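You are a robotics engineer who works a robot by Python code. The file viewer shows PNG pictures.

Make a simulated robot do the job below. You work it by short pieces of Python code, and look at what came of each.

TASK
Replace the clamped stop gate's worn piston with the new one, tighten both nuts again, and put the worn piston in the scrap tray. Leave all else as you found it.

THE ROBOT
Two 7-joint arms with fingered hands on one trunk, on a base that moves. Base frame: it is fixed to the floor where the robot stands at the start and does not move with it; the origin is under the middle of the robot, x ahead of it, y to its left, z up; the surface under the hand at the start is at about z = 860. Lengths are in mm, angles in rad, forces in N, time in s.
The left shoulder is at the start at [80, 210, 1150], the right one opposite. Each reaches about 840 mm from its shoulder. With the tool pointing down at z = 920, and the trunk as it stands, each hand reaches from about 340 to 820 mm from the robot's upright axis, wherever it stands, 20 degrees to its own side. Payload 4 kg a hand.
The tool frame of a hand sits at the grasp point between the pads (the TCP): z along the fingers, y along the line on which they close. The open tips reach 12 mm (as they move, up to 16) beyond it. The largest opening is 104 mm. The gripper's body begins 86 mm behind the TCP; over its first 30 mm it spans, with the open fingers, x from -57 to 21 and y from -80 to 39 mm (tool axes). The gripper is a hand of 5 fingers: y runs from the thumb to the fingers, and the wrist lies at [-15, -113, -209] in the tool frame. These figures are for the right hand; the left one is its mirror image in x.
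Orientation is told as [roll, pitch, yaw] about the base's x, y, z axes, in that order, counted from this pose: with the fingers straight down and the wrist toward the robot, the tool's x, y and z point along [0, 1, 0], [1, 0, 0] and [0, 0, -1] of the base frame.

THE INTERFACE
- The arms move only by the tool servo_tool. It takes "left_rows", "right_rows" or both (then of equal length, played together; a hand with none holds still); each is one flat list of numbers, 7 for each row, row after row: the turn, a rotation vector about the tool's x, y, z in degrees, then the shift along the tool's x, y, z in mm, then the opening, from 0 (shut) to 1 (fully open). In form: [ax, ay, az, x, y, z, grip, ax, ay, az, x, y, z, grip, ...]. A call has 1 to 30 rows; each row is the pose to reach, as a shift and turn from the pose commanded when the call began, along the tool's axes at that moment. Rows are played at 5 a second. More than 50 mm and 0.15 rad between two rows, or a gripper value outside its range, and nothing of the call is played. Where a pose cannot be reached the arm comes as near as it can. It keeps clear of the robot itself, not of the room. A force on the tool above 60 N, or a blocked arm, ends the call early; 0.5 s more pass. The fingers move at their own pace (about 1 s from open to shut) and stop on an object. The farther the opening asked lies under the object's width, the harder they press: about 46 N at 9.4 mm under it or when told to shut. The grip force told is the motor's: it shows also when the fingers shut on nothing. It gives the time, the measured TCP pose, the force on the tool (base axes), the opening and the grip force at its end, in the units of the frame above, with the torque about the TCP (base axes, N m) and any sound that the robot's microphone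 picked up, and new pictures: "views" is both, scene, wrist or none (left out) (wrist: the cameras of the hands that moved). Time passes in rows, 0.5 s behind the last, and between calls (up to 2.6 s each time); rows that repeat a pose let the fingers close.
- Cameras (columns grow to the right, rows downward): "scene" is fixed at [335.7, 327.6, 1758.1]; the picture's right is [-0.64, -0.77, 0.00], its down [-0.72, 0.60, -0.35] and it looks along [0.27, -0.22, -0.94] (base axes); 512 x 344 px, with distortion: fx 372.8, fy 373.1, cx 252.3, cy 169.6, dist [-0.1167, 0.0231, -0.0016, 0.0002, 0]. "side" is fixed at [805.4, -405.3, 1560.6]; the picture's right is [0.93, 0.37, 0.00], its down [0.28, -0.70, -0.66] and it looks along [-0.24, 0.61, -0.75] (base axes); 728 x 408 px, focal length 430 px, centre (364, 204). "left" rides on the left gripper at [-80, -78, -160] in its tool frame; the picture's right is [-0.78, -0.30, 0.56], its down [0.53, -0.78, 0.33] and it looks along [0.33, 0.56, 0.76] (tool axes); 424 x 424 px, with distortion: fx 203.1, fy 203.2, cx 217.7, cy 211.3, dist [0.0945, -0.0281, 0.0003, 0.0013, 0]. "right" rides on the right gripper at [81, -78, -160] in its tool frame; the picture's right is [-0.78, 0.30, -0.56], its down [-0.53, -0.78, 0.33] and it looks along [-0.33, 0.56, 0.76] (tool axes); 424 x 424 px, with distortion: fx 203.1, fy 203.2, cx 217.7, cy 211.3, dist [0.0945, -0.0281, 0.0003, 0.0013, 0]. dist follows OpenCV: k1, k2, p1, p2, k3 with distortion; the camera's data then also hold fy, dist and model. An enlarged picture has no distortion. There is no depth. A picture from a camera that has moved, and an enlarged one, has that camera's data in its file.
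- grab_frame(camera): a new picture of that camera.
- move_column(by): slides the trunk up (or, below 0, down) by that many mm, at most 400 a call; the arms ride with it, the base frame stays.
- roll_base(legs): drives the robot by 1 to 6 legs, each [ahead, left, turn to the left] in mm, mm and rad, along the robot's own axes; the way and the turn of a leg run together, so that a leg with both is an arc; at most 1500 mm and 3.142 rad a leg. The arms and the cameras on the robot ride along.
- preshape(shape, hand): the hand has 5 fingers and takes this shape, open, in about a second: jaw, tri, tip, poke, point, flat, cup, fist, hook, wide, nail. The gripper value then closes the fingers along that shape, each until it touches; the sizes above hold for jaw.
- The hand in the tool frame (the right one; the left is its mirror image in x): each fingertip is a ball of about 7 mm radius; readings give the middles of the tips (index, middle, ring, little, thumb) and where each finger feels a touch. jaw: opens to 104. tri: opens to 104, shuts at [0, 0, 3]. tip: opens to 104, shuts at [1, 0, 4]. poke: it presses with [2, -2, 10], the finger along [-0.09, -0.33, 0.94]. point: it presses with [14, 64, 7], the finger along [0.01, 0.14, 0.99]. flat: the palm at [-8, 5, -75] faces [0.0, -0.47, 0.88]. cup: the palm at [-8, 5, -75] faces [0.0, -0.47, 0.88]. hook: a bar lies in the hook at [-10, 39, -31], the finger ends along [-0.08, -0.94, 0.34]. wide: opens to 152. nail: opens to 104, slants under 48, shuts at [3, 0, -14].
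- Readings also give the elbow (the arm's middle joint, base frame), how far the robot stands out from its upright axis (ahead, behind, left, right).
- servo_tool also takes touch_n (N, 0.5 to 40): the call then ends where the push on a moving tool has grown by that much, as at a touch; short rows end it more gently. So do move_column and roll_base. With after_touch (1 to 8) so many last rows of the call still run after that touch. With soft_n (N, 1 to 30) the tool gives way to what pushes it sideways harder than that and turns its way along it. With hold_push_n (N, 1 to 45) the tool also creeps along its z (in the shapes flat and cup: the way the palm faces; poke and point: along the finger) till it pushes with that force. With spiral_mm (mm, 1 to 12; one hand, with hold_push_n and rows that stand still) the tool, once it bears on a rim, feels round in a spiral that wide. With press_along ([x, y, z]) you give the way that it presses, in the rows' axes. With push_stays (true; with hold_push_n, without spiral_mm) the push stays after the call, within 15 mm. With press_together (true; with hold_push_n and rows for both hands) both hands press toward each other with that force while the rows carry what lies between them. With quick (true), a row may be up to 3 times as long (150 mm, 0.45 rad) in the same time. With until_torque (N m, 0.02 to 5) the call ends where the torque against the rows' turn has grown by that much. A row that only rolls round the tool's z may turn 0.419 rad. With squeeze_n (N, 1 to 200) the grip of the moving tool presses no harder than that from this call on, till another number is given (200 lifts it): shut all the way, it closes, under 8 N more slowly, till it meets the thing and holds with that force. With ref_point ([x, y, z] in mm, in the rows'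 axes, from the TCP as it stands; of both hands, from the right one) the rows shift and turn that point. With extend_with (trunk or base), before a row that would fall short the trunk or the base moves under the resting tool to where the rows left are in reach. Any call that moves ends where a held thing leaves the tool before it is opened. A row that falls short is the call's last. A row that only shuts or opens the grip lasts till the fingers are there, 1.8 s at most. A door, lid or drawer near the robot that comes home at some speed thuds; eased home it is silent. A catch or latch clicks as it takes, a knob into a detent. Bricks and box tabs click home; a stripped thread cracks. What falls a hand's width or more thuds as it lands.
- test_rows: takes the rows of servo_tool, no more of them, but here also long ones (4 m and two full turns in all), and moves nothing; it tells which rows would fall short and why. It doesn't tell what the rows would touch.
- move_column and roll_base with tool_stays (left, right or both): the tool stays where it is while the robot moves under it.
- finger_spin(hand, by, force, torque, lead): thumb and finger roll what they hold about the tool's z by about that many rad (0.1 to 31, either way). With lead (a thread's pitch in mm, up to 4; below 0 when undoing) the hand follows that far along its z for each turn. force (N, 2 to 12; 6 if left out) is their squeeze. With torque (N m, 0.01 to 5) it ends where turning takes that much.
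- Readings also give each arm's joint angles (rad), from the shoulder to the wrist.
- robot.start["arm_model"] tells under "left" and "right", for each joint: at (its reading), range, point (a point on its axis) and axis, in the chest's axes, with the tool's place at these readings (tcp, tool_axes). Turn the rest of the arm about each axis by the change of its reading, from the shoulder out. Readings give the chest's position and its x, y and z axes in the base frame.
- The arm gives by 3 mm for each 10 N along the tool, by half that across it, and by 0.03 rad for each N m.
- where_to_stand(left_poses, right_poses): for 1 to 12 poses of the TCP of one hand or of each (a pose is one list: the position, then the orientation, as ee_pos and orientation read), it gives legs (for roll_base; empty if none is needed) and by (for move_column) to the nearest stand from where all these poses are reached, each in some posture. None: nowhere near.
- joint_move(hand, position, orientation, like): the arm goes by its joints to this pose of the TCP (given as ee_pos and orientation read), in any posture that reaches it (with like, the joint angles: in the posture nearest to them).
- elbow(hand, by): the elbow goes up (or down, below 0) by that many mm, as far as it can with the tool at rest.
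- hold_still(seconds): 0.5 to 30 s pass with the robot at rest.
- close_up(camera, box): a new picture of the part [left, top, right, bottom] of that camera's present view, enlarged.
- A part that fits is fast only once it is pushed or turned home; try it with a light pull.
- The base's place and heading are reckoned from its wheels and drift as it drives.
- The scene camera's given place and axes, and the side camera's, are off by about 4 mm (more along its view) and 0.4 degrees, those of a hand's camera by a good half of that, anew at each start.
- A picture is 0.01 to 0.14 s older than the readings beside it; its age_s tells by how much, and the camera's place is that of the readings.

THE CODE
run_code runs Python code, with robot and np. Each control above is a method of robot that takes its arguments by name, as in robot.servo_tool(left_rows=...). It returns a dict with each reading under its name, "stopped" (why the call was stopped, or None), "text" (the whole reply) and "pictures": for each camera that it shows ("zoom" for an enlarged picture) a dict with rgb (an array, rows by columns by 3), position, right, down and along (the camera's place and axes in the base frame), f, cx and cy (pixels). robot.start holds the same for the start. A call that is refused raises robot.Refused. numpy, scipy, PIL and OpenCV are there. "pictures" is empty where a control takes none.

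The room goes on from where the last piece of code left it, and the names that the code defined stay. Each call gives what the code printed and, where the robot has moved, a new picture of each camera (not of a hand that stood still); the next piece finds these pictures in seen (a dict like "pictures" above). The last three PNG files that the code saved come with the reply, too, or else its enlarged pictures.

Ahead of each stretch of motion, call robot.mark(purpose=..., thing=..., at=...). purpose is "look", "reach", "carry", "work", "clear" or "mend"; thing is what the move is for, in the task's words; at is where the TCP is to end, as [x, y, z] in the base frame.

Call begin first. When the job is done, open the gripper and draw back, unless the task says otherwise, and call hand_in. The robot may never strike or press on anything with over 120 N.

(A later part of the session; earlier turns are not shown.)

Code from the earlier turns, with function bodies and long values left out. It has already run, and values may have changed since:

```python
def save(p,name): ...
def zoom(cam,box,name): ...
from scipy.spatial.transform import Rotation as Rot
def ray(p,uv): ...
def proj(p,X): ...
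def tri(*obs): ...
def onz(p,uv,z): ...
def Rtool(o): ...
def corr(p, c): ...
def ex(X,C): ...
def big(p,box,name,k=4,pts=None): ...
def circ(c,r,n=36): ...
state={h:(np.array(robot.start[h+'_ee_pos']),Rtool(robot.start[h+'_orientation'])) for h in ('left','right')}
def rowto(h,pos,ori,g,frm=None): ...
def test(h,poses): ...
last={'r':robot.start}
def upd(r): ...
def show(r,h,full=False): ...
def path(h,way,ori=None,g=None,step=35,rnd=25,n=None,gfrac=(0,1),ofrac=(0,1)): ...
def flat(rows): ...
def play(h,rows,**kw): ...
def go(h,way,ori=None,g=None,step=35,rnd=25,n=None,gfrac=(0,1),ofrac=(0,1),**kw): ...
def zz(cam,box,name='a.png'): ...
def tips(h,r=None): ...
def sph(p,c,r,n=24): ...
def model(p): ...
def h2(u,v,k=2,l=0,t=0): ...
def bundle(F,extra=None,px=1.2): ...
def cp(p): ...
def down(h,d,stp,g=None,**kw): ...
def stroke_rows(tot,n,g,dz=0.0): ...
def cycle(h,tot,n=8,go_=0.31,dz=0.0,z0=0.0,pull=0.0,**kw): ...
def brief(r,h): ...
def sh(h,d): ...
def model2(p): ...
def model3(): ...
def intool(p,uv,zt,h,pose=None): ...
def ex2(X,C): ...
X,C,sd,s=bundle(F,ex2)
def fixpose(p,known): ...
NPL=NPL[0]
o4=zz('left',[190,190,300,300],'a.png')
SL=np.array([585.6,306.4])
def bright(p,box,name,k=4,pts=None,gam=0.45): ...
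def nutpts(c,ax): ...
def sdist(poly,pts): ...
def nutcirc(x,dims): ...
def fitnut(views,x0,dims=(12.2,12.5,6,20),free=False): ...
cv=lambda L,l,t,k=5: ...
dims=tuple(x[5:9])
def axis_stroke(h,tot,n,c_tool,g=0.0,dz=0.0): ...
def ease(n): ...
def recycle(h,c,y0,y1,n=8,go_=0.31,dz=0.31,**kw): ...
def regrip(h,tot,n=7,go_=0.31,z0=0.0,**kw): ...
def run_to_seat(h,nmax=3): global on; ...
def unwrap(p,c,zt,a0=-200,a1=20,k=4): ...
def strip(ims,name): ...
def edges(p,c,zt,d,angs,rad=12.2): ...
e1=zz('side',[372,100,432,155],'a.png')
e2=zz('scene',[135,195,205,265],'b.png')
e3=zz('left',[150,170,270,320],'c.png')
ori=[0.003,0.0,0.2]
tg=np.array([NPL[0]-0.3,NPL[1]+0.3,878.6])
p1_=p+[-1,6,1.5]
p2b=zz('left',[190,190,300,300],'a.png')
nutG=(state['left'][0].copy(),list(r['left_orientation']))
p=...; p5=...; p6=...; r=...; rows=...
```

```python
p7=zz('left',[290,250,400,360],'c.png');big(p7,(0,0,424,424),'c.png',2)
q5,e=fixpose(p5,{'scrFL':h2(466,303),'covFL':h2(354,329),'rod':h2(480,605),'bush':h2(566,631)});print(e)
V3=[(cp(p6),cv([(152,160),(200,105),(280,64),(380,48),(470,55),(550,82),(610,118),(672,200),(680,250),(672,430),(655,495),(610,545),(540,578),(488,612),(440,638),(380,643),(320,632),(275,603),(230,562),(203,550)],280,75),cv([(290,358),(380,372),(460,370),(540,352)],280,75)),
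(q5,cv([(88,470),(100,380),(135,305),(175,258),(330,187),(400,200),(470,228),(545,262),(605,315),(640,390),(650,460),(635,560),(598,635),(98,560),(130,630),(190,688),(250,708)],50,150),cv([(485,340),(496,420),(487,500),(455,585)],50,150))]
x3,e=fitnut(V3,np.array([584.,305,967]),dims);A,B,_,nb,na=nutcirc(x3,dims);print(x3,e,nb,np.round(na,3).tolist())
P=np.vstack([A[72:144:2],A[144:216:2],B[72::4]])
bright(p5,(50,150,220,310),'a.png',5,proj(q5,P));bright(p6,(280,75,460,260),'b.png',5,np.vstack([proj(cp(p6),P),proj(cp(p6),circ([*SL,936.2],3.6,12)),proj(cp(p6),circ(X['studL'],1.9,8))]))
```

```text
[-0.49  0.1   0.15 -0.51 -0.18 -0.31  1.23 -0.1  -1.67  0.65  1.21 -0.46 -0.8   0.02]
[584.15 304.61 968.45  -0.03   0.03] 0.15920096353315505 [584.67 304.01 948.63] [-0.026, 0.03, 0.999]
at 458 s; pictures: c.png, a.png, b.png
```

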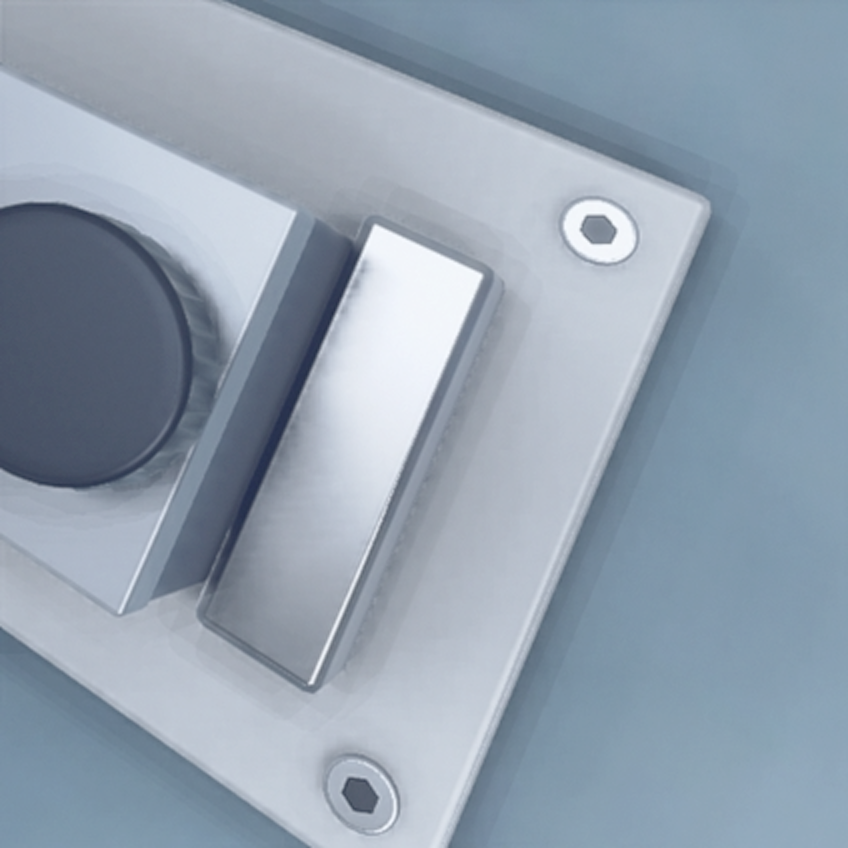

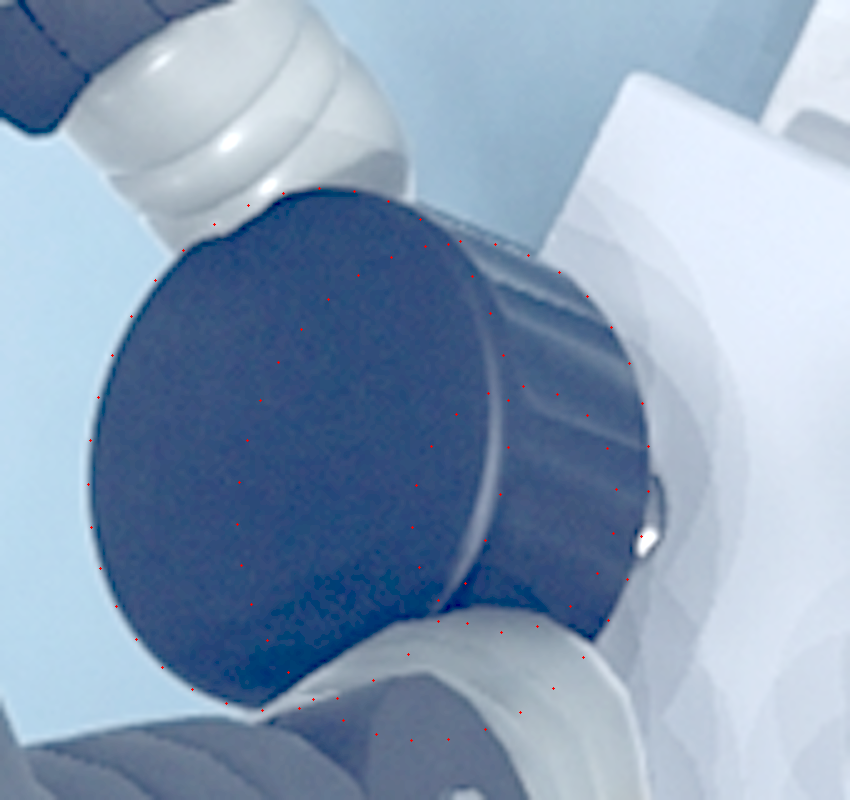

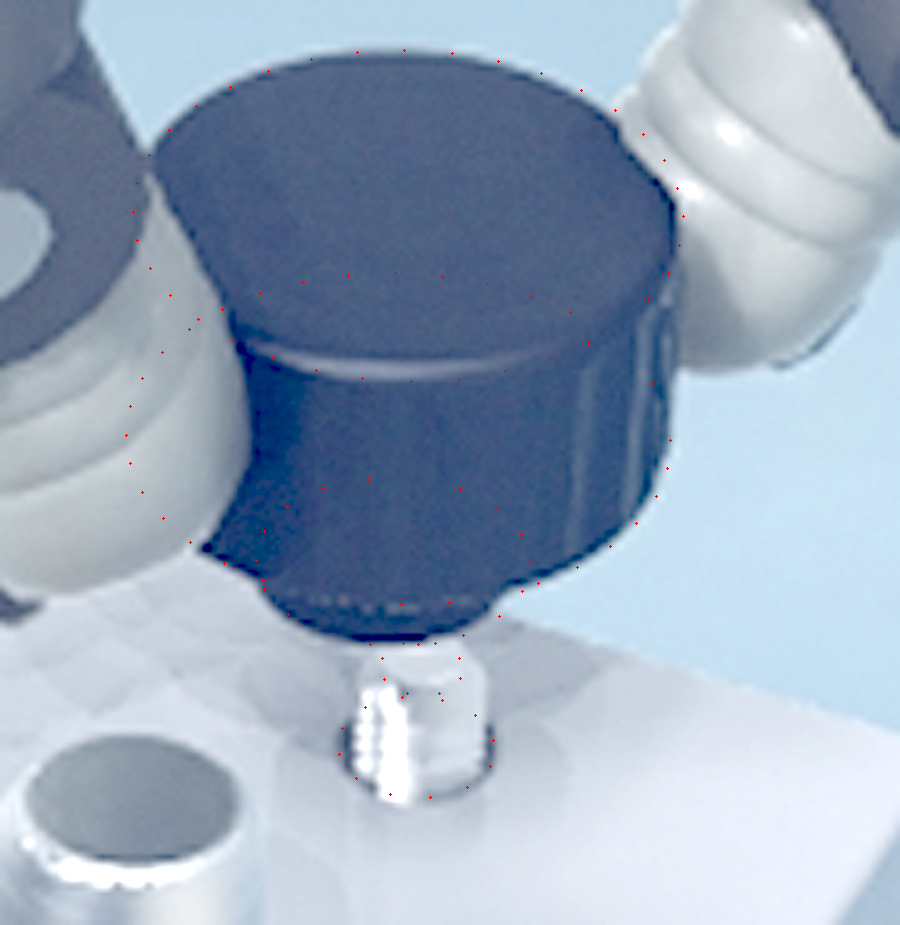

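```python
SL=np.array([585.7,306.45])
p,R=state['left']
Q=Rot.align_vectors([[0,0,1]],[na])[0]
tgt=np.array([*SL,944.0])
pn=tgt+Q.apply(p-nb);Rn=Q.as_matrix()@R
fin=np.array(rowto('left',pn,Rn,0.0));print(pn,fin)
assert np.linalg.norm(fin[3:6])<8 and np.linalg.norm(fin[:3])<4
r=play('left',[list(fin*u) for u in (0.5,1.0)]);brief(r,'left')
p8=zz('left',[190,190,300,300],'a.png');p9=zz('side',[372,112,417,154],'b.png')
A,B,rim,_,_=nutcirc(np.r_[tgt+[0,0,dims[3]],0,0],dims);P=np.vstack([A[72:144:2],A[144:216:2],B[72::4]])
big(p8,(0,0,424,424),'c.png',2)
bright(p9,(280,75,460,260),'b.png',5,np.vstack([proj(cp(p9),P),proj(cp(p9),circ([*SL,936.2],3.6,12))]))
bright(p8,(50,150,220,310),'a.png',5)
```

```text
[586.04 305.77 959.45] [-0.3   2.26  0.    0.24  2.43  4.65  0.  ]
459.3 None [586.9, 307.5, 959.6] [0.037, -0.003, 0.851] F [-0.6, 0.0, 0.1] T [0.01, 0.02, 0.01] 19.1 8.1 [[-0.3, 10.7, 2.3], None, None, None, [0.8, -12.5, 2.3]] [254.8, 180.9, 1010.0]
at 459 s; pictures: scene, left, side, c.png, b.png, a.png
```

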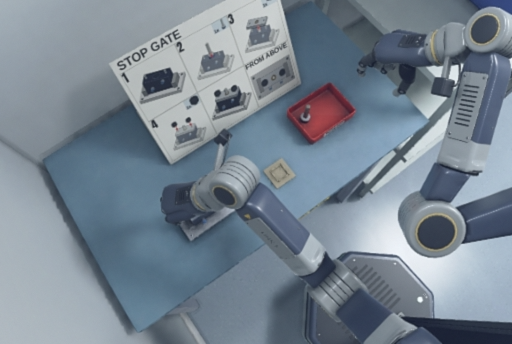

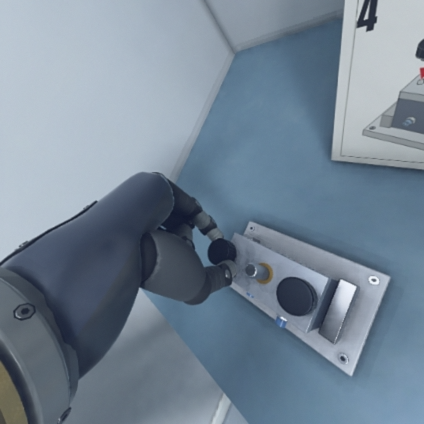

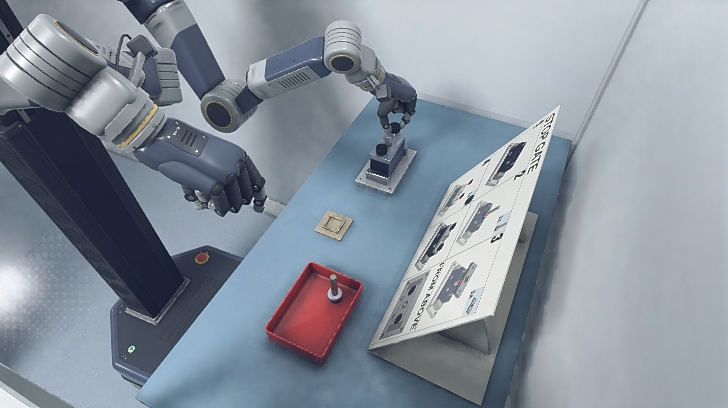

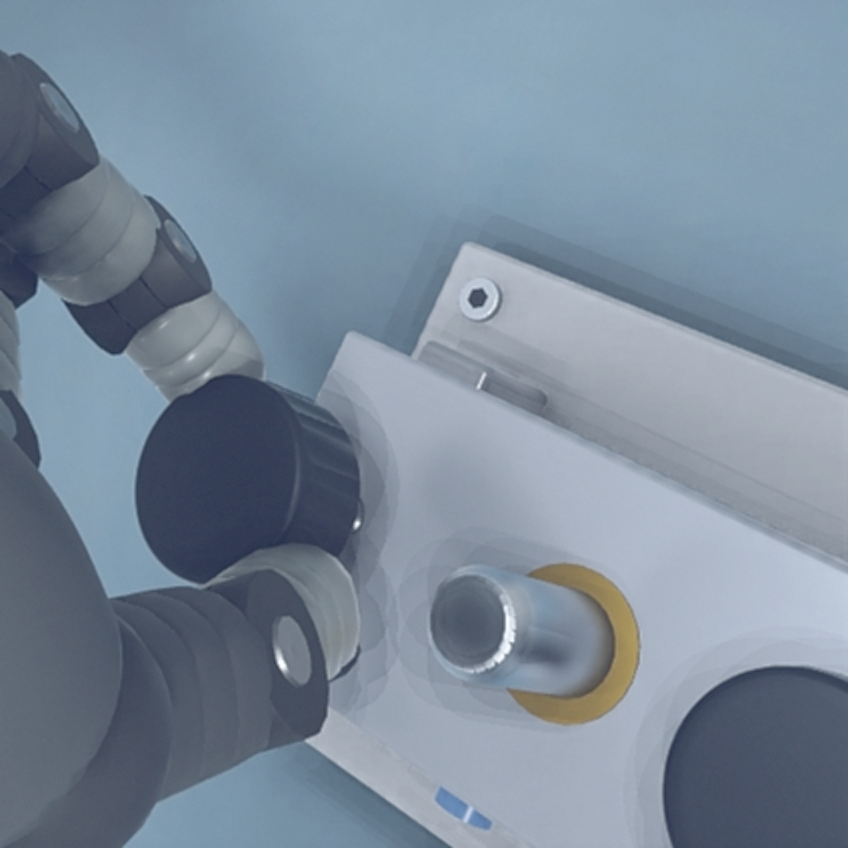

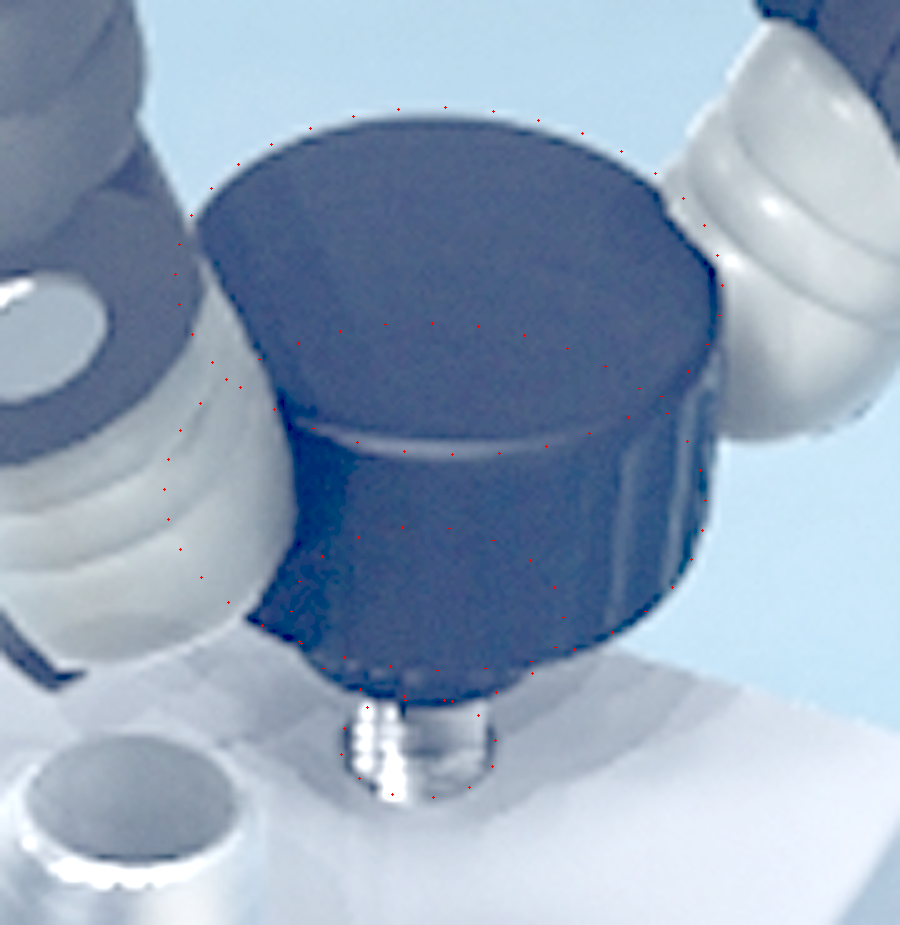

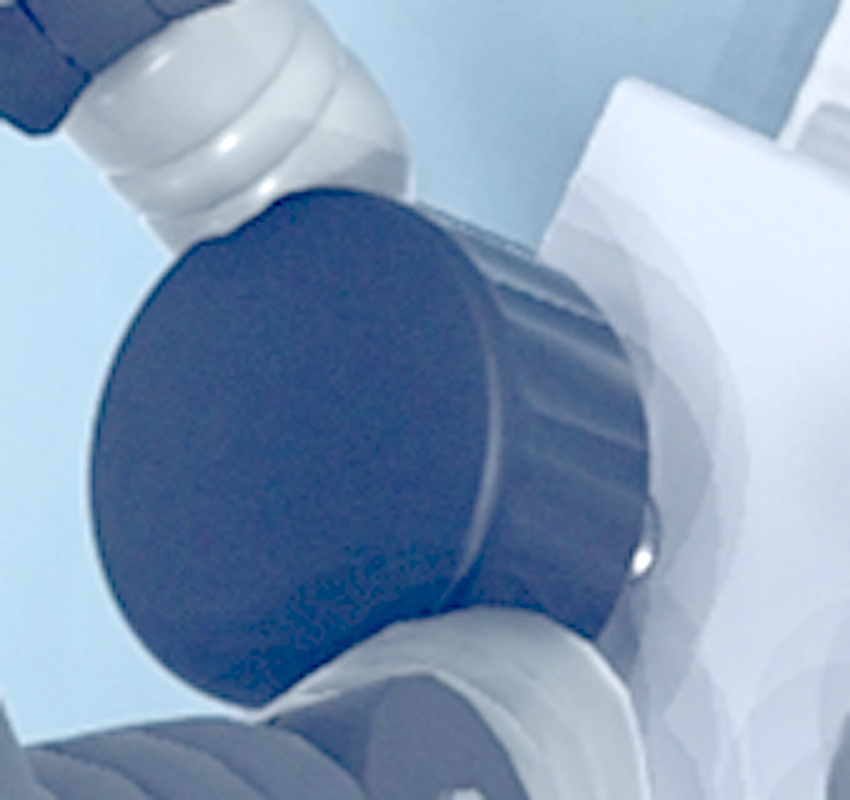

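```python
q8,e=fixpose(p8,{'scrFL':h2(478,298),'covFL':h2(351,332),'rod':h2(468,618),'bush':h2(567,644)})
V4=[(cp(p9),cv([(195,230),(245,168),(325,128),(420,115),(510,122),(590,148),(650,185),(712,268),(723,320),(714,500),(697,560),(650,612),(580,645),(525,675),(480,700),(420,708),(360,698),(315,668),(275,630),(246,618)],280,75),cv([(335,432),(420,447),(500,447),(575,432)],280,75)),(q8,V3[1][1],V3[1][2])]
x4,e=fitnut(V4,tgt+[0,0,20],dims);_,_,_,nb4,na4=nutcirc(x4,dims);print(e,nb4,np.round(na4,3).tolist())
d=SL-nb4[:2];print(d)
if np.linalg.norm(d)<1.5:
    rows=[[0,0,0]+sh('left',[d[0]*.7,d[1]*.7,-z])+[0.0] for z in (0.7,1.6,2.5,3.4,4.3,5.2,6.1,7)]
    r=play('left',rows,touch_n=2.5);brief(r,'left')
    p10=zz('left',[190,190,300,300],'a.png');p11=zz('side',[372,112,417,154],'b.png')
    A,B,rim,_,_=nutcirc(np.r_[*SL,956.6+4.2,0,0],dims);P=np.vstack([A[72:144:2],A[144:216:2],B[72::4]])
    bright(p11,(280,75,460,260),'b.png',5,np.vstack([proj(cp(p11),P),proj(cp(p11),circ([*SL,936.2],3.6,12))]))
```

```text
0.17211595866941737 [585.66 307.07 943.11] [-0.003, 0.007, 1.0]
[ 0.04 -0.62]
461.0 stopped in row 6 (left hand): the force on the tool changed by as much as was asked; the commanded pose now lies on the row's line, as far along as the tool got [586.8, 307.1, 956.5] [0.035, -0.005, 0.85] F [-0.8, 0.6, 0.3] T [0.03, -0.04, 0.02] 18.7 8.3 [[0.3, 10.0, 3.6], None, None, None, [-0.7, -13.0, 1.1]] [251.6, 180.8, 1005.2]
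at 461 s; pictures: scene, left, side, a.png, b.png
```

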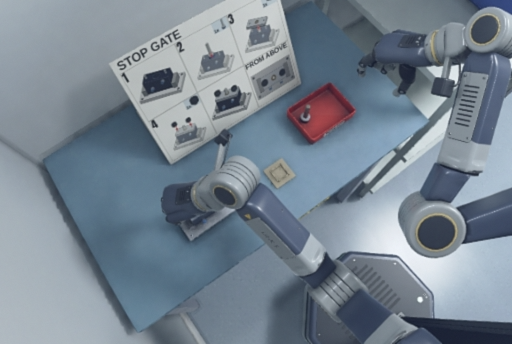

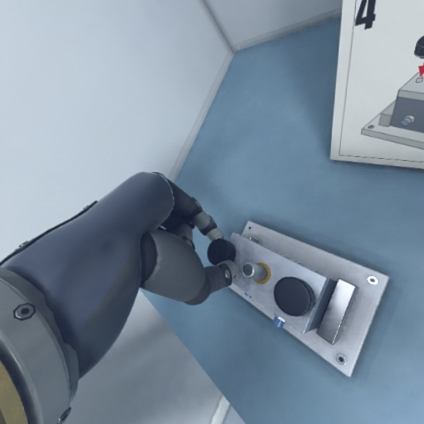

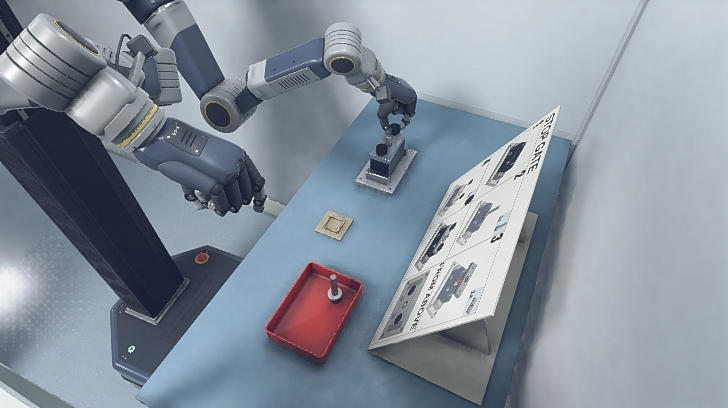

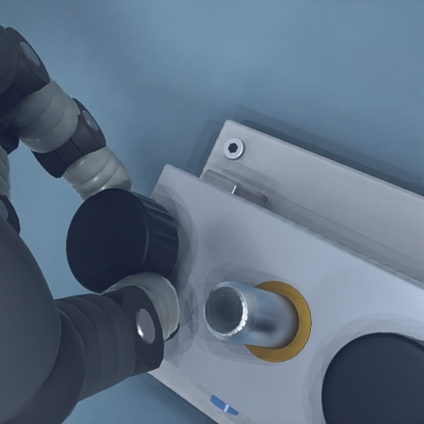

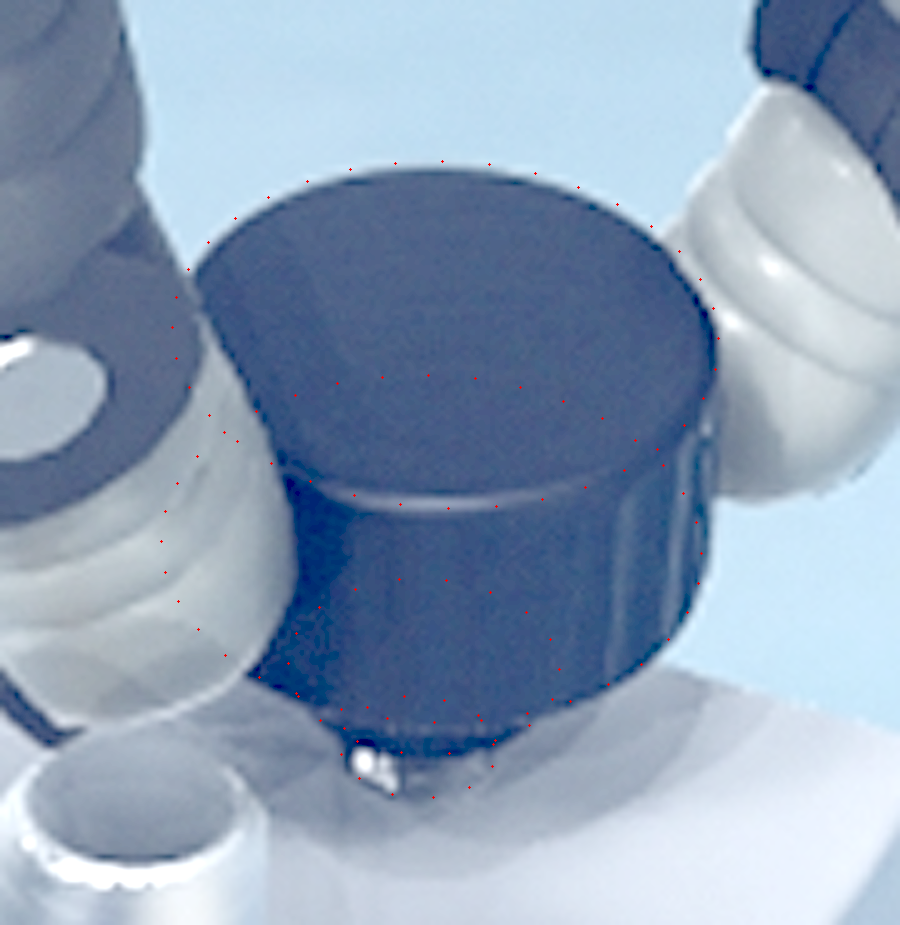

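```python
YHI,YLO=0.95,-1.0
robot.mark(purpose='work',thing='left nut',at=[585.7,306.5,953])
rows=axis_stroke('left',1.85,14,[0.0,-1.2,2.5])
print(robot.test_rows(left_rows=flat(rows))['text'].split('\n')[0])
r=play('left',rows,hold_push_n=3,until_torque=0.12);show(r,'left');on=1.85
p12=zz('left',[190,190,300,300],'c.png')
if not r['stopped']:
    r=play('left',[[0,0,0]+sh('left',[0,0,1.3*(i+1)])+[0.0] for i in range(5)],touch_n=4);brief(r,'left')
p13=zz('left',[190,190,300,300],'a.png');p14=zz('side',[372,112,417,154],'b.png')
bright(p14,(280,75,460,260),'b.png',5,proj(cp(p14),P))
```

```text
every row is in reach
t 464.2 stopped: None
   ee_pos [584.7, 303.7, 955.3];   orientation [0.042, -0.007, -1.004];   wrist_force [-2.4, -0.4, 3.4];   torque [0.0, -0.01, 0.02];   finger_gap 20.3;   grip_force 8.5;
   | left_fingertips: [[0.4, 14.2, 2.7], [8.0, -1.7, -58.8], [25.0, -4.2, -66.3], [37.1, -5.9, -71.0], [-1.8, -19.0, 1.9]]
   | left_touch: [[-0.5, 10.7, 2.8], -, -, -, [-1.3, -14.7, 1.8]]
   | left joints allow a turn about the tool's z of: [1.047, -3.665]
465.7 stopped in row 5 (left hand): the force on the tool changed by as much as was asked; the commanded pose now lies on the row's line, as far along as the tool got [584.6, 304.4, 957.5] [0.04, -0.005, -1.0] F [-2.5, -1.3, -2.4] T [-0.04, 0.01, 0.04] 19.5 8.4 [[-0.6, 10.9, 3.2], None, None, None, [-0.2, -13.3, 1.2]] [287.5, 273.6, 1043.1]
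at 466 s; pictures: scene, left, side, c.png, a.png, b.png
```

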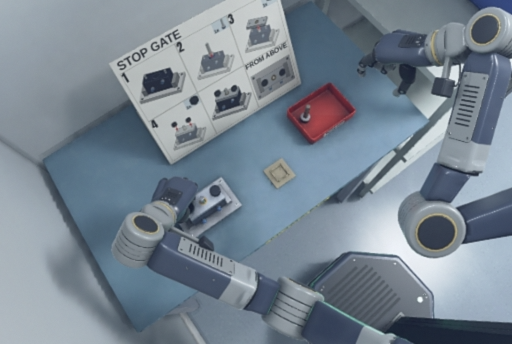

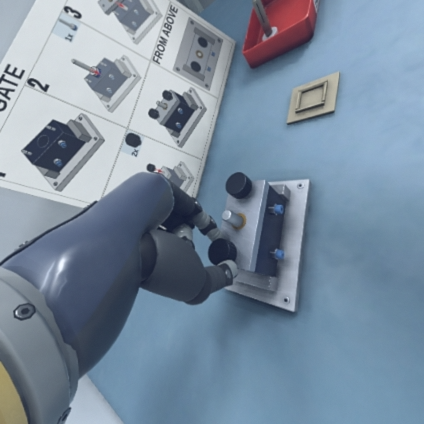

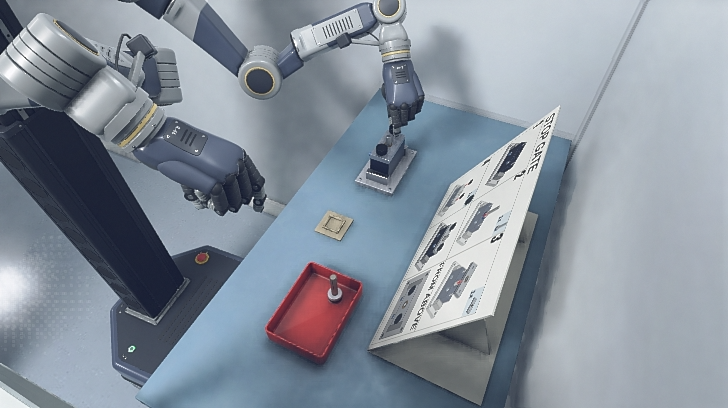

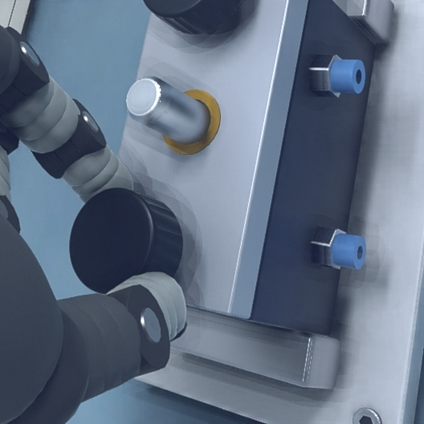

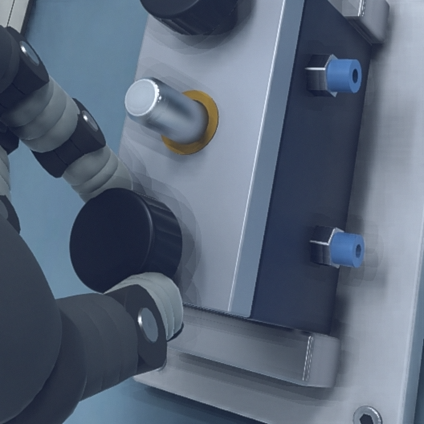

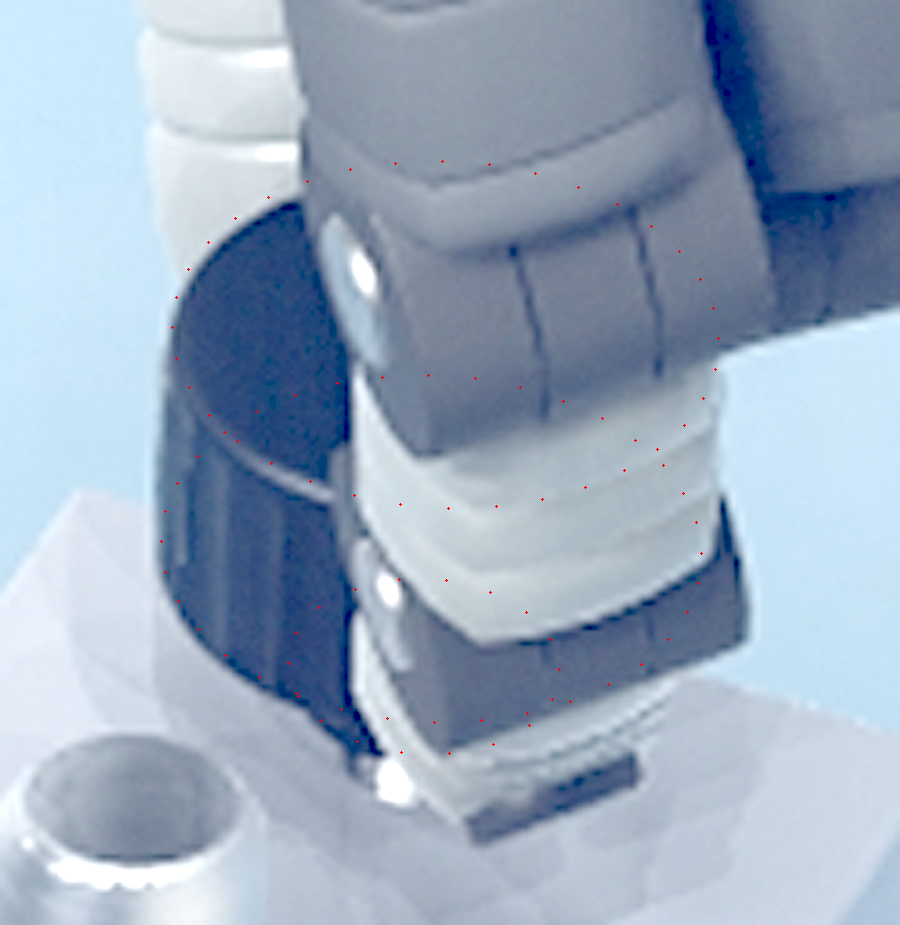

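```python
r=recycle('left',[584.8,306.2,956.0],YHI,YLO,squeeze_n=8);on+=1.95;brief(r,'left')
for i in range(11):
    if r['stopped'] or np.linalg.norm(r['left_wrist_force'])>6 or abs(r['left_torque'][2])>0.1 or r.get('left_touch') is None: break
    r=cycle('left',1.95,dz=0.31,squeeze_n=8);on+=1.95;brief(r,'left')
print(on)
p15=zz('left',[190,190,300,300],'a.png');p16=zz('side',[372,112,417,154],'b.png')
A,B,rim,_,_=nutcirc(np.r_[*SL,956.6,0,0],dims);P=np.vstack([A[72:144:2],A[144:216:2],B[72::4]])
bright(p16,(280,90,460,275),'b.png',5,proj(cp(p16),P))
```

```text
470.8 None [584.9, 305.0, 955.3] [-0.001, -0.002, -1.002] F [-3.6, -2.9, 0.6] T [-0.02, -0.02, 0.03] 19.5 7.8 [[0.5, 10.6, 4.0], None, None, None, [-1.6, -13.3, 1.5]] [289.1, 278.9, 1050.0]  
476.7 None [585.7, 304.9, 954.3] [-0.003, 0.002, -1.006] F [-1.2, -1.8, 0.4] T [-0.02, -0.02, 0.0] 20.0 8.3 [[-0.2, 10.1, 3.6], None, None, None, [-1.2, -12.6, 2.5]] [287.9, 281.4, 1049.9]  
482.5 None [585.8, 306.1, 955.2] [-0.001, 0.0, -1.001] F [-1.6, -2.4, -1.1] T [-0.01, 0.02, 0.05] 17.9 7.7 [[0.1, 10.5, 4.4], None, None, None, [-0.8, -13.1, 2.4]] [287.7, 281.6, 1048.0]  
488.2 None [585.3, 306.1, 955.2] [-0.001, -0.001, -1.004] F [-3.6, -1.9, 0.5] T [-0.02, 0.02, 0.04] 18.1 7.3 [[0.8, 11.1, 4.1], None, None, None, [-0.8, -12.9, 3.3]] [287.0, 280.2, 1047.9]  
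494.2 None [586.2, 306.5, 954.8] [-0.003, -0.006, -0.998] F [-1.5, -2.4, -0.5] T [-0.02, 0.03, 0.05] 18.4 7.6 [[-1.0, 11.1, 3.6], None, None, None, [-0.7, -13.0, 1.9]] [285.3, 284.2, 1049.1]  
499.9 None [585.8, 305.7, 952.9] [-0.001, -0.006, -0.998] F [-3.6, -3.1, 0.4] T [-0.01, -0.02, 0.03] 16.9 7.6 [[0.4, 11.5, 3.6], None, None, None, [-2.4, -12.5, 2.9]] [285.9, 282.8, 1046.2]  
505.8 None [583.9, 305.9, 953.1] [-0.005, 0.004, -0.999] F [-3.0, -2.1, -0.1] T [-0.06, -0.01, 0.02] 20.2 7.6 [[0.3, 12.1, 4.3], None, None, None, [-2.2, -12.1, 4.1]] [285.9, 284.0, 1050.1]  
511.2 None [583.4, 305.5, 953.0] [-0.002, 0.004, -1.004] F [-4.9, -1.0, 0.9] T [0.01, 0.02, 0.06] 19.0 7.8 [[1.7, 12.2, 3.7], None, None, None, [-0.2, -12.0, 3.0]] [286.3, 283.8, 1051.3]  
517.5 None [585.2, 306.1, 951.9] [-0.002, -0.007, -1.004] F [-3.5, -0.4, -1.0] T [0.03, 0.02, -0.01] 19.4 7.8 [[-0.7, 11.1, 4.0], None, None, None, [-1.0, -12.7, 1.6]] [284.5, 288.2, 1047.0]  
523.0 None [585.0, 305.6, 951.2] [-0.004, 0.0, -1.001] F [-3.5, -1.6, 0.7] T [0.01, 0.0, 0.03] 20.0 7.8 [[0.2, 10.8, 3.1], None, None, None, [-2.1, -12.1, 3.3]] [283.8, 291.7, 1049.6]  
529.3 None [584.8, 305.8, 953.6] [-0.006, -0.001, -1.003] F [-4.5, -2.9, 0.2] T [0.0, 0.0, 0.03] 20.0 8.1 [[0.3, 10.6, 3.6], None, None, None, [-0.5, -12.3, 2.7]] [281.3, 290.9, 1049.3]  
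535.6 None [586.1, 306.1, 952.7] [-0.004, -0.005, -1.003] F [-3.0, -1.4, -1.3] T [-0.01, 0.02, 0.02] 17.9 8.0 [[-0.6, 10.9, 4.5], None, None, None, [-2.5, -12.5, 1.8]] [282.5, 293.3, 1046.7]  
25.249999999999996
at 536 s; pictures: scene, left, side, a.png, b.png
```

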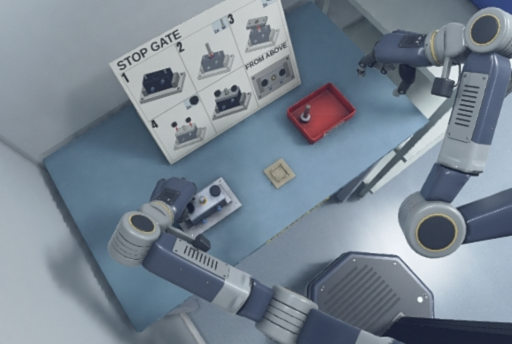

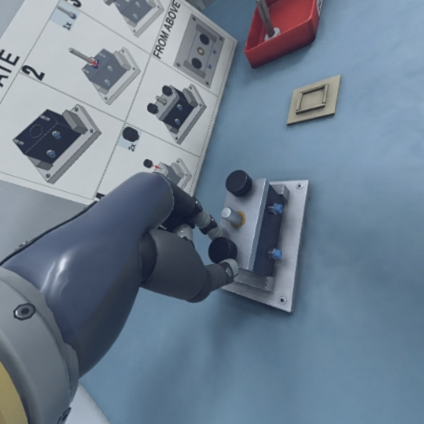

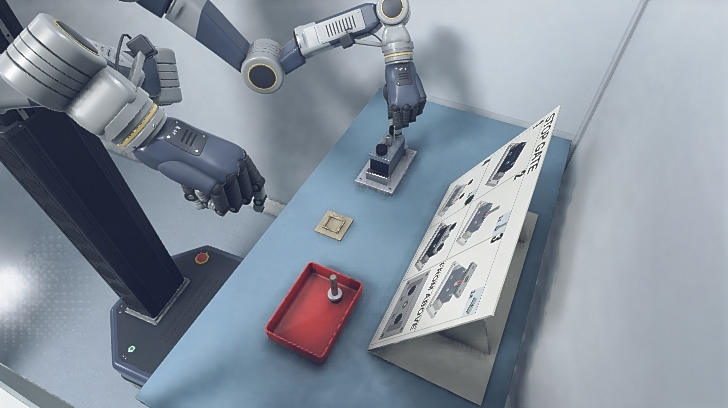

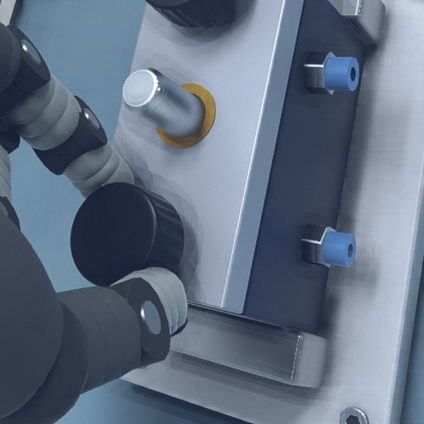

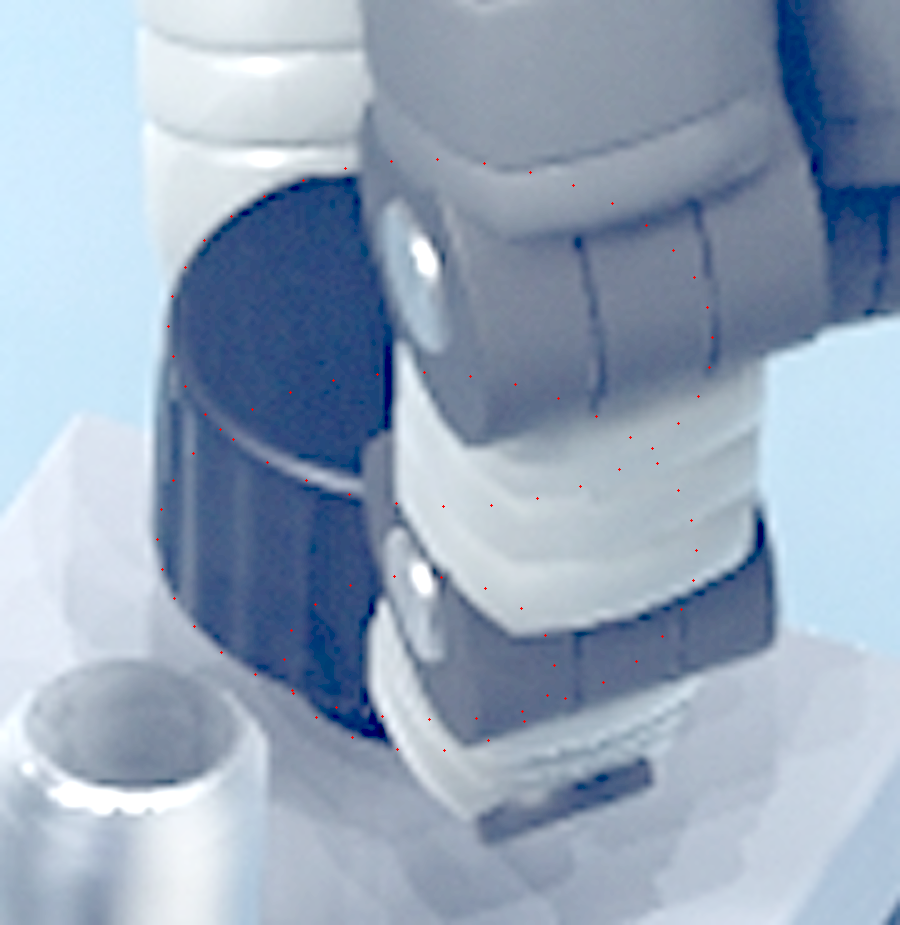

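```python
r=run_to_seat('left');print(on);print(r['text'].split('\n')[-1])
p17=zz('left',[190,190,300,300],'a.png');p18=zz('side',[372,112,417,154],'b.png')
bright(p18,(280,90,460,275),'b.png',5,proj(cp(p18),P))
```

```text
542.3 None [585.9, 305.7, 952.4] [0.0, -0.004, -0.994] F [-3.7, -1.3, -0.1] T [0.05, 0.03, 0.02] 20.3 9.8 [[0.4, 10.4, 3.1], None, None, None, [-3.0, -13.2, 2.4]] [281.2, 292.6, 1046.4]  
550.6 stopped in row 11 (left hand): the torque grew by the amount asked; the commanded pose is now the measured one [586.6, 306.9, 952.7] [-0.008, -0.001, -1.0] F [-1.0, 0.5, 0.9] T [-0.02, -0.01, 0.08] 20.6 9.7 [[-0.7, 11.5, 2.6], None, None, None, [-0.9, -12.0, 2.2]] [280.7, 297.0, 1048.8]  
29.142999999999997
stopped in row 11 (left hand): the torque grew by the amount asked; the commanded pose is now the measured one
at 551 s; pictures: scene, side, a.png, b.png
```

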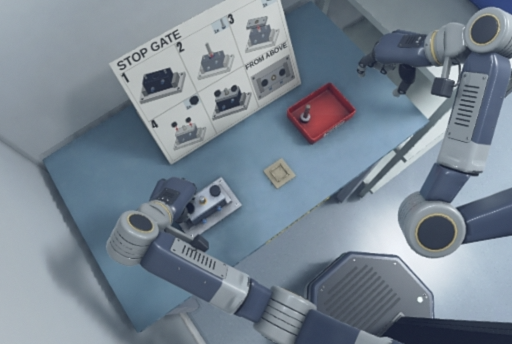

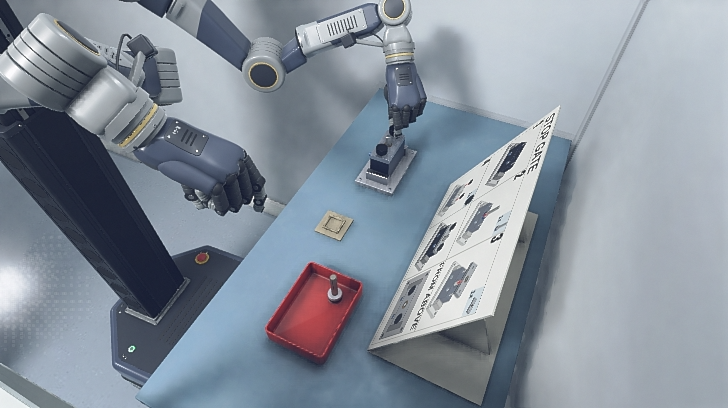

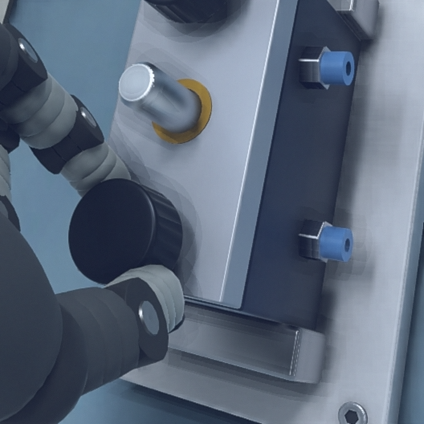

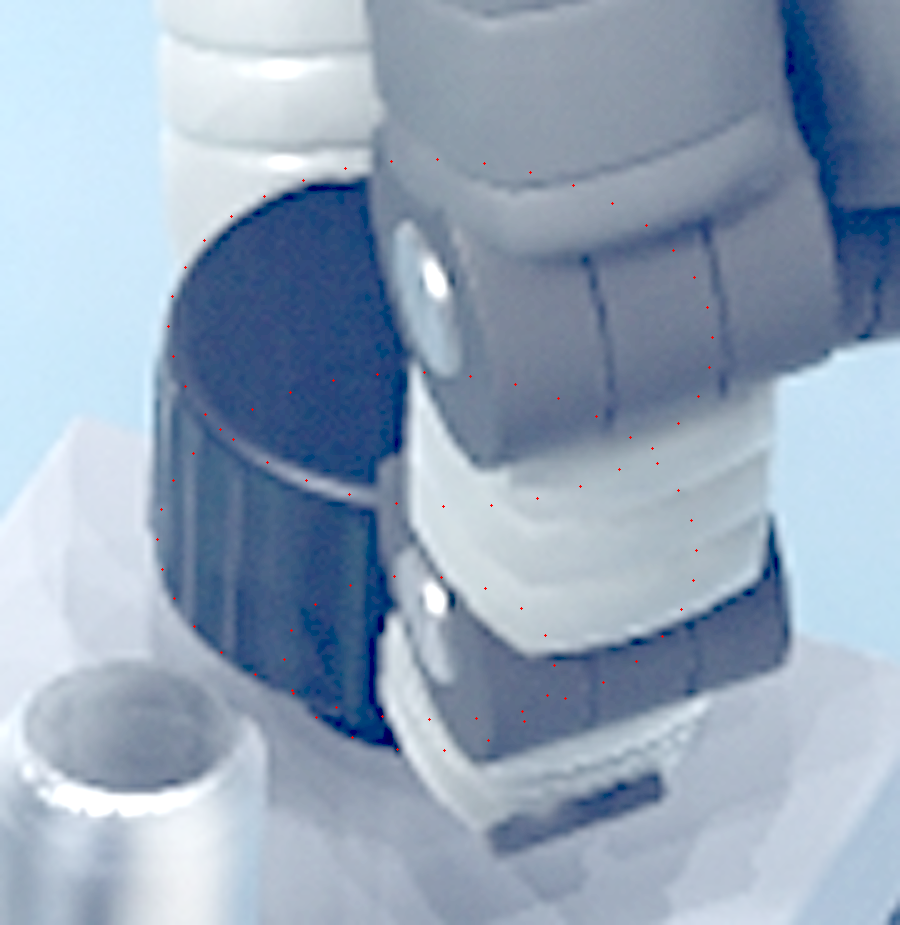

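```python
r=regrip('left',1.25,n=5,squeeze_n=32);brief(r,'left')
p19=zz('side',[372,112,417,154],'b.png')
rows=[[0,0,3.0*(i+1),0,0,0,0] for i in range(16)]
r=play('left',rows,until_torque=0.27);show(r,'left')
p20=zz('left',[190,190,300,300],'a.png');p21=zz('side',[372,112,417,154],'b.png')
bright(p21,(280,90,460,275),'b.png',5,proj(cp(p21),P))
```

```text
554.5 None [589.1, 292.8, 950.4] [-0.007, 0.009, 0.233] F [2.6, -17.7, 0.7] T [-0.06, 0.0, -0.04] 14.2 0.1 None [227.8, 231.3, 994.2]  
t 556.1 stopped: stopped in row 6 (left hand): the held thing left the tool; the commanded pose is now the measured one
   ee_pos [593.8, 301.5, 952.7];   orientation [-0.002, -0.015, 0.02];   wrist_force [8.3, -1.7, -1.6];   torque [0.01, 0.0, 0.01];   finger_gap 4.9;   grip_force 32.3;
   | left_fingertips: [[-1.4, 6.4, 2.2], [7.8, -3.4, -55.6], [24.0, -6.8, -62.6], [36.4, -6.7, -67.9], [-11.5, 10.1, -5.6]]
   | left joints allow a turn about the tool's z of: [1.92, -2.443]
   | stopped in row 6 (left hand): the held thing left the tool; the commanded pose is now the measured one
at 556 s; pictures: scene, left, side, a.png, b.png
```

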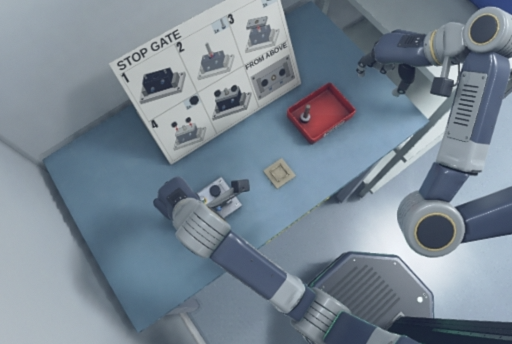

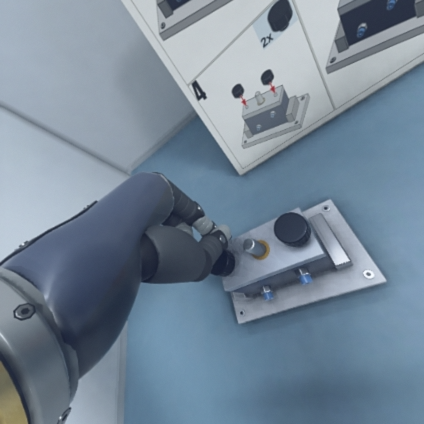

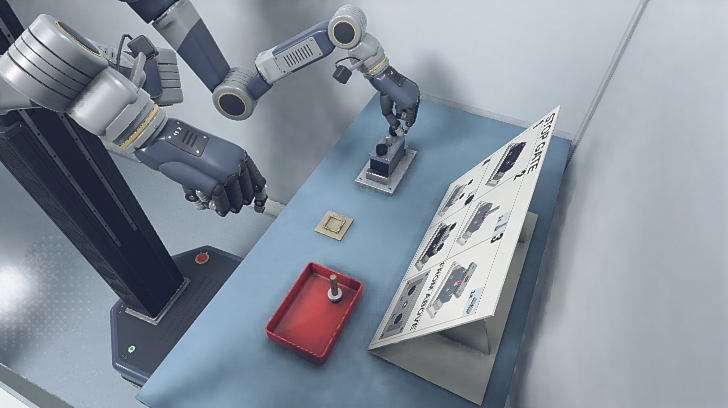

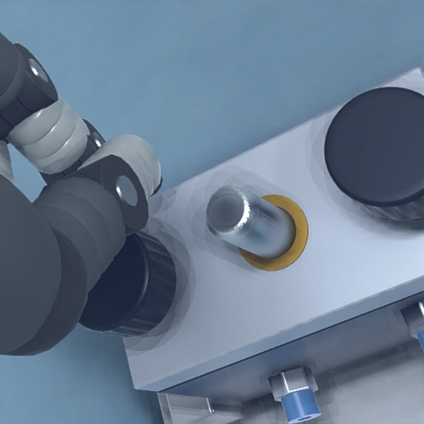

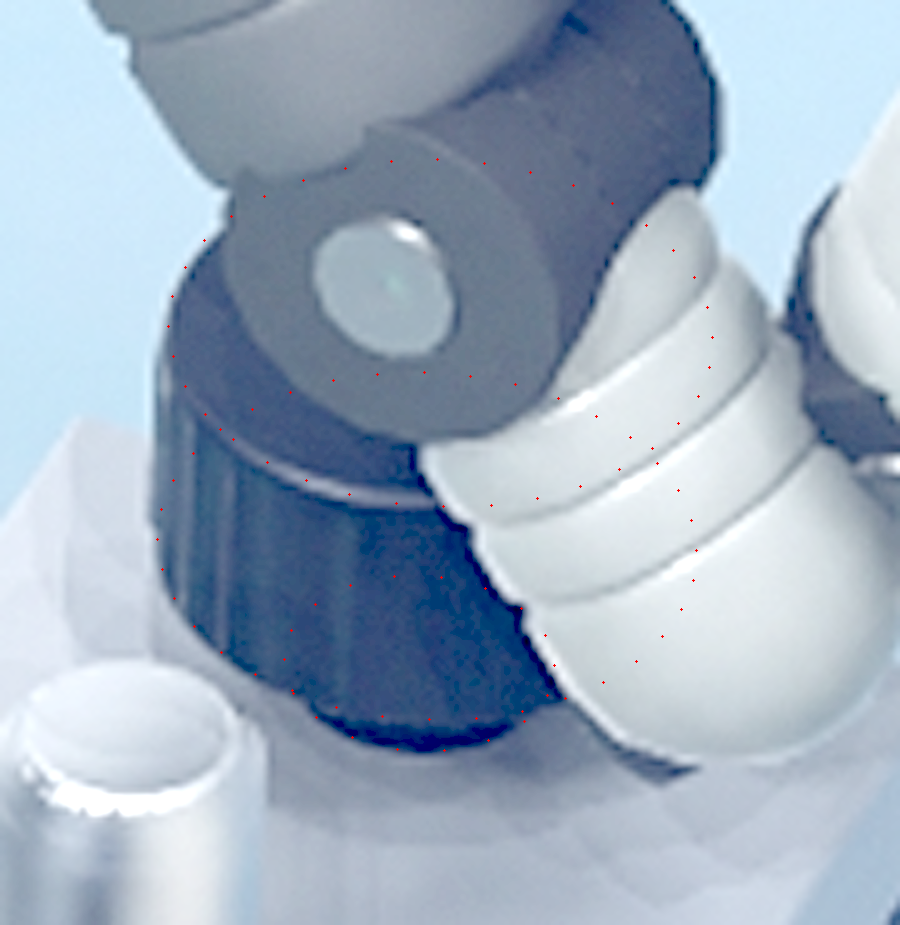

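```python
robot.mark(purpose='mend',thing='left nut',at=[585.4,306.5,953.3])
p=state['left'][0];o=list(last['r']['left_orientation'])
rows=[rowto('left',p+[2.5,-0.5,3],o,0.04),rowto('left',p+[3,-0.5,12],o,0.04),rowto('left',p+[0,1,22],[0,0,0.08],0.12),rowto('left',[587,305.5,976],[0,0,0.18],0.42),rowto('left',[585.4,306.5,973],[0,0,0.25],0.42)]
r=play('left',rows,squeeze_n=8);show(r,'left')
if r['left_finger_gap']>38 and np.linalg.norm(r['left_wrist_force'])<2.5:
    r=go('left',[[585.4,306.5,953.3]],ori=[0,0,0.25],g=0.35,n=3);show(r,'left')
p22=zz('left',[190,190,300,300],'a.png');p23=zz('side',[372,112,417,154],'b.png')
bright(p23,(280,90,460,275),'c.png',5,proj(cp(p23),P))
```

```text
t 557.6 stopped: None
   ee_pos [581.8, 307.7, 972.7];   orientation [-0.003, 0.006, 0.248];   wrist_force [-1.0, 0.4, -0.1];   torque [0.0, -0.03, -0.02];   finger_gap 42.7;   grip_force 0.0;
   | left_fingertips: [[0.6, 29.1, 3.7], [9.2, -3.9, -47.0], [25.3, -7.5, -56.2], [35.7, -8.0, -61.6], [-0.1, -29.9, 3.5]]
   | left joints allow a turn about the tool's z of: [2.269, -2.269]
t 558.7 stopped: None
   ee_pos [585.1, 306.3, 953.8];   orientation [0.001, 0.002, 0.254];   wrist_force [-0.1, 0.4, -0.4];   torque [0.0, 0.02, 0.03];   finger_gap 37.7;   grip_force 0.0;
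   | left_fingertips: [[0.1, 24.8, 4.7], [9.2, -3.9, -47.0], [25.3, -7.5, -56.2], [35.7, -8.0, -61.6], [0.2, -26.5, 2.7]]
   | left joints allow a turn about the tool's z of: [2.094, -2.269]
at 559 s; pictures: scene, left, side, a.png, b.png, c.png
```

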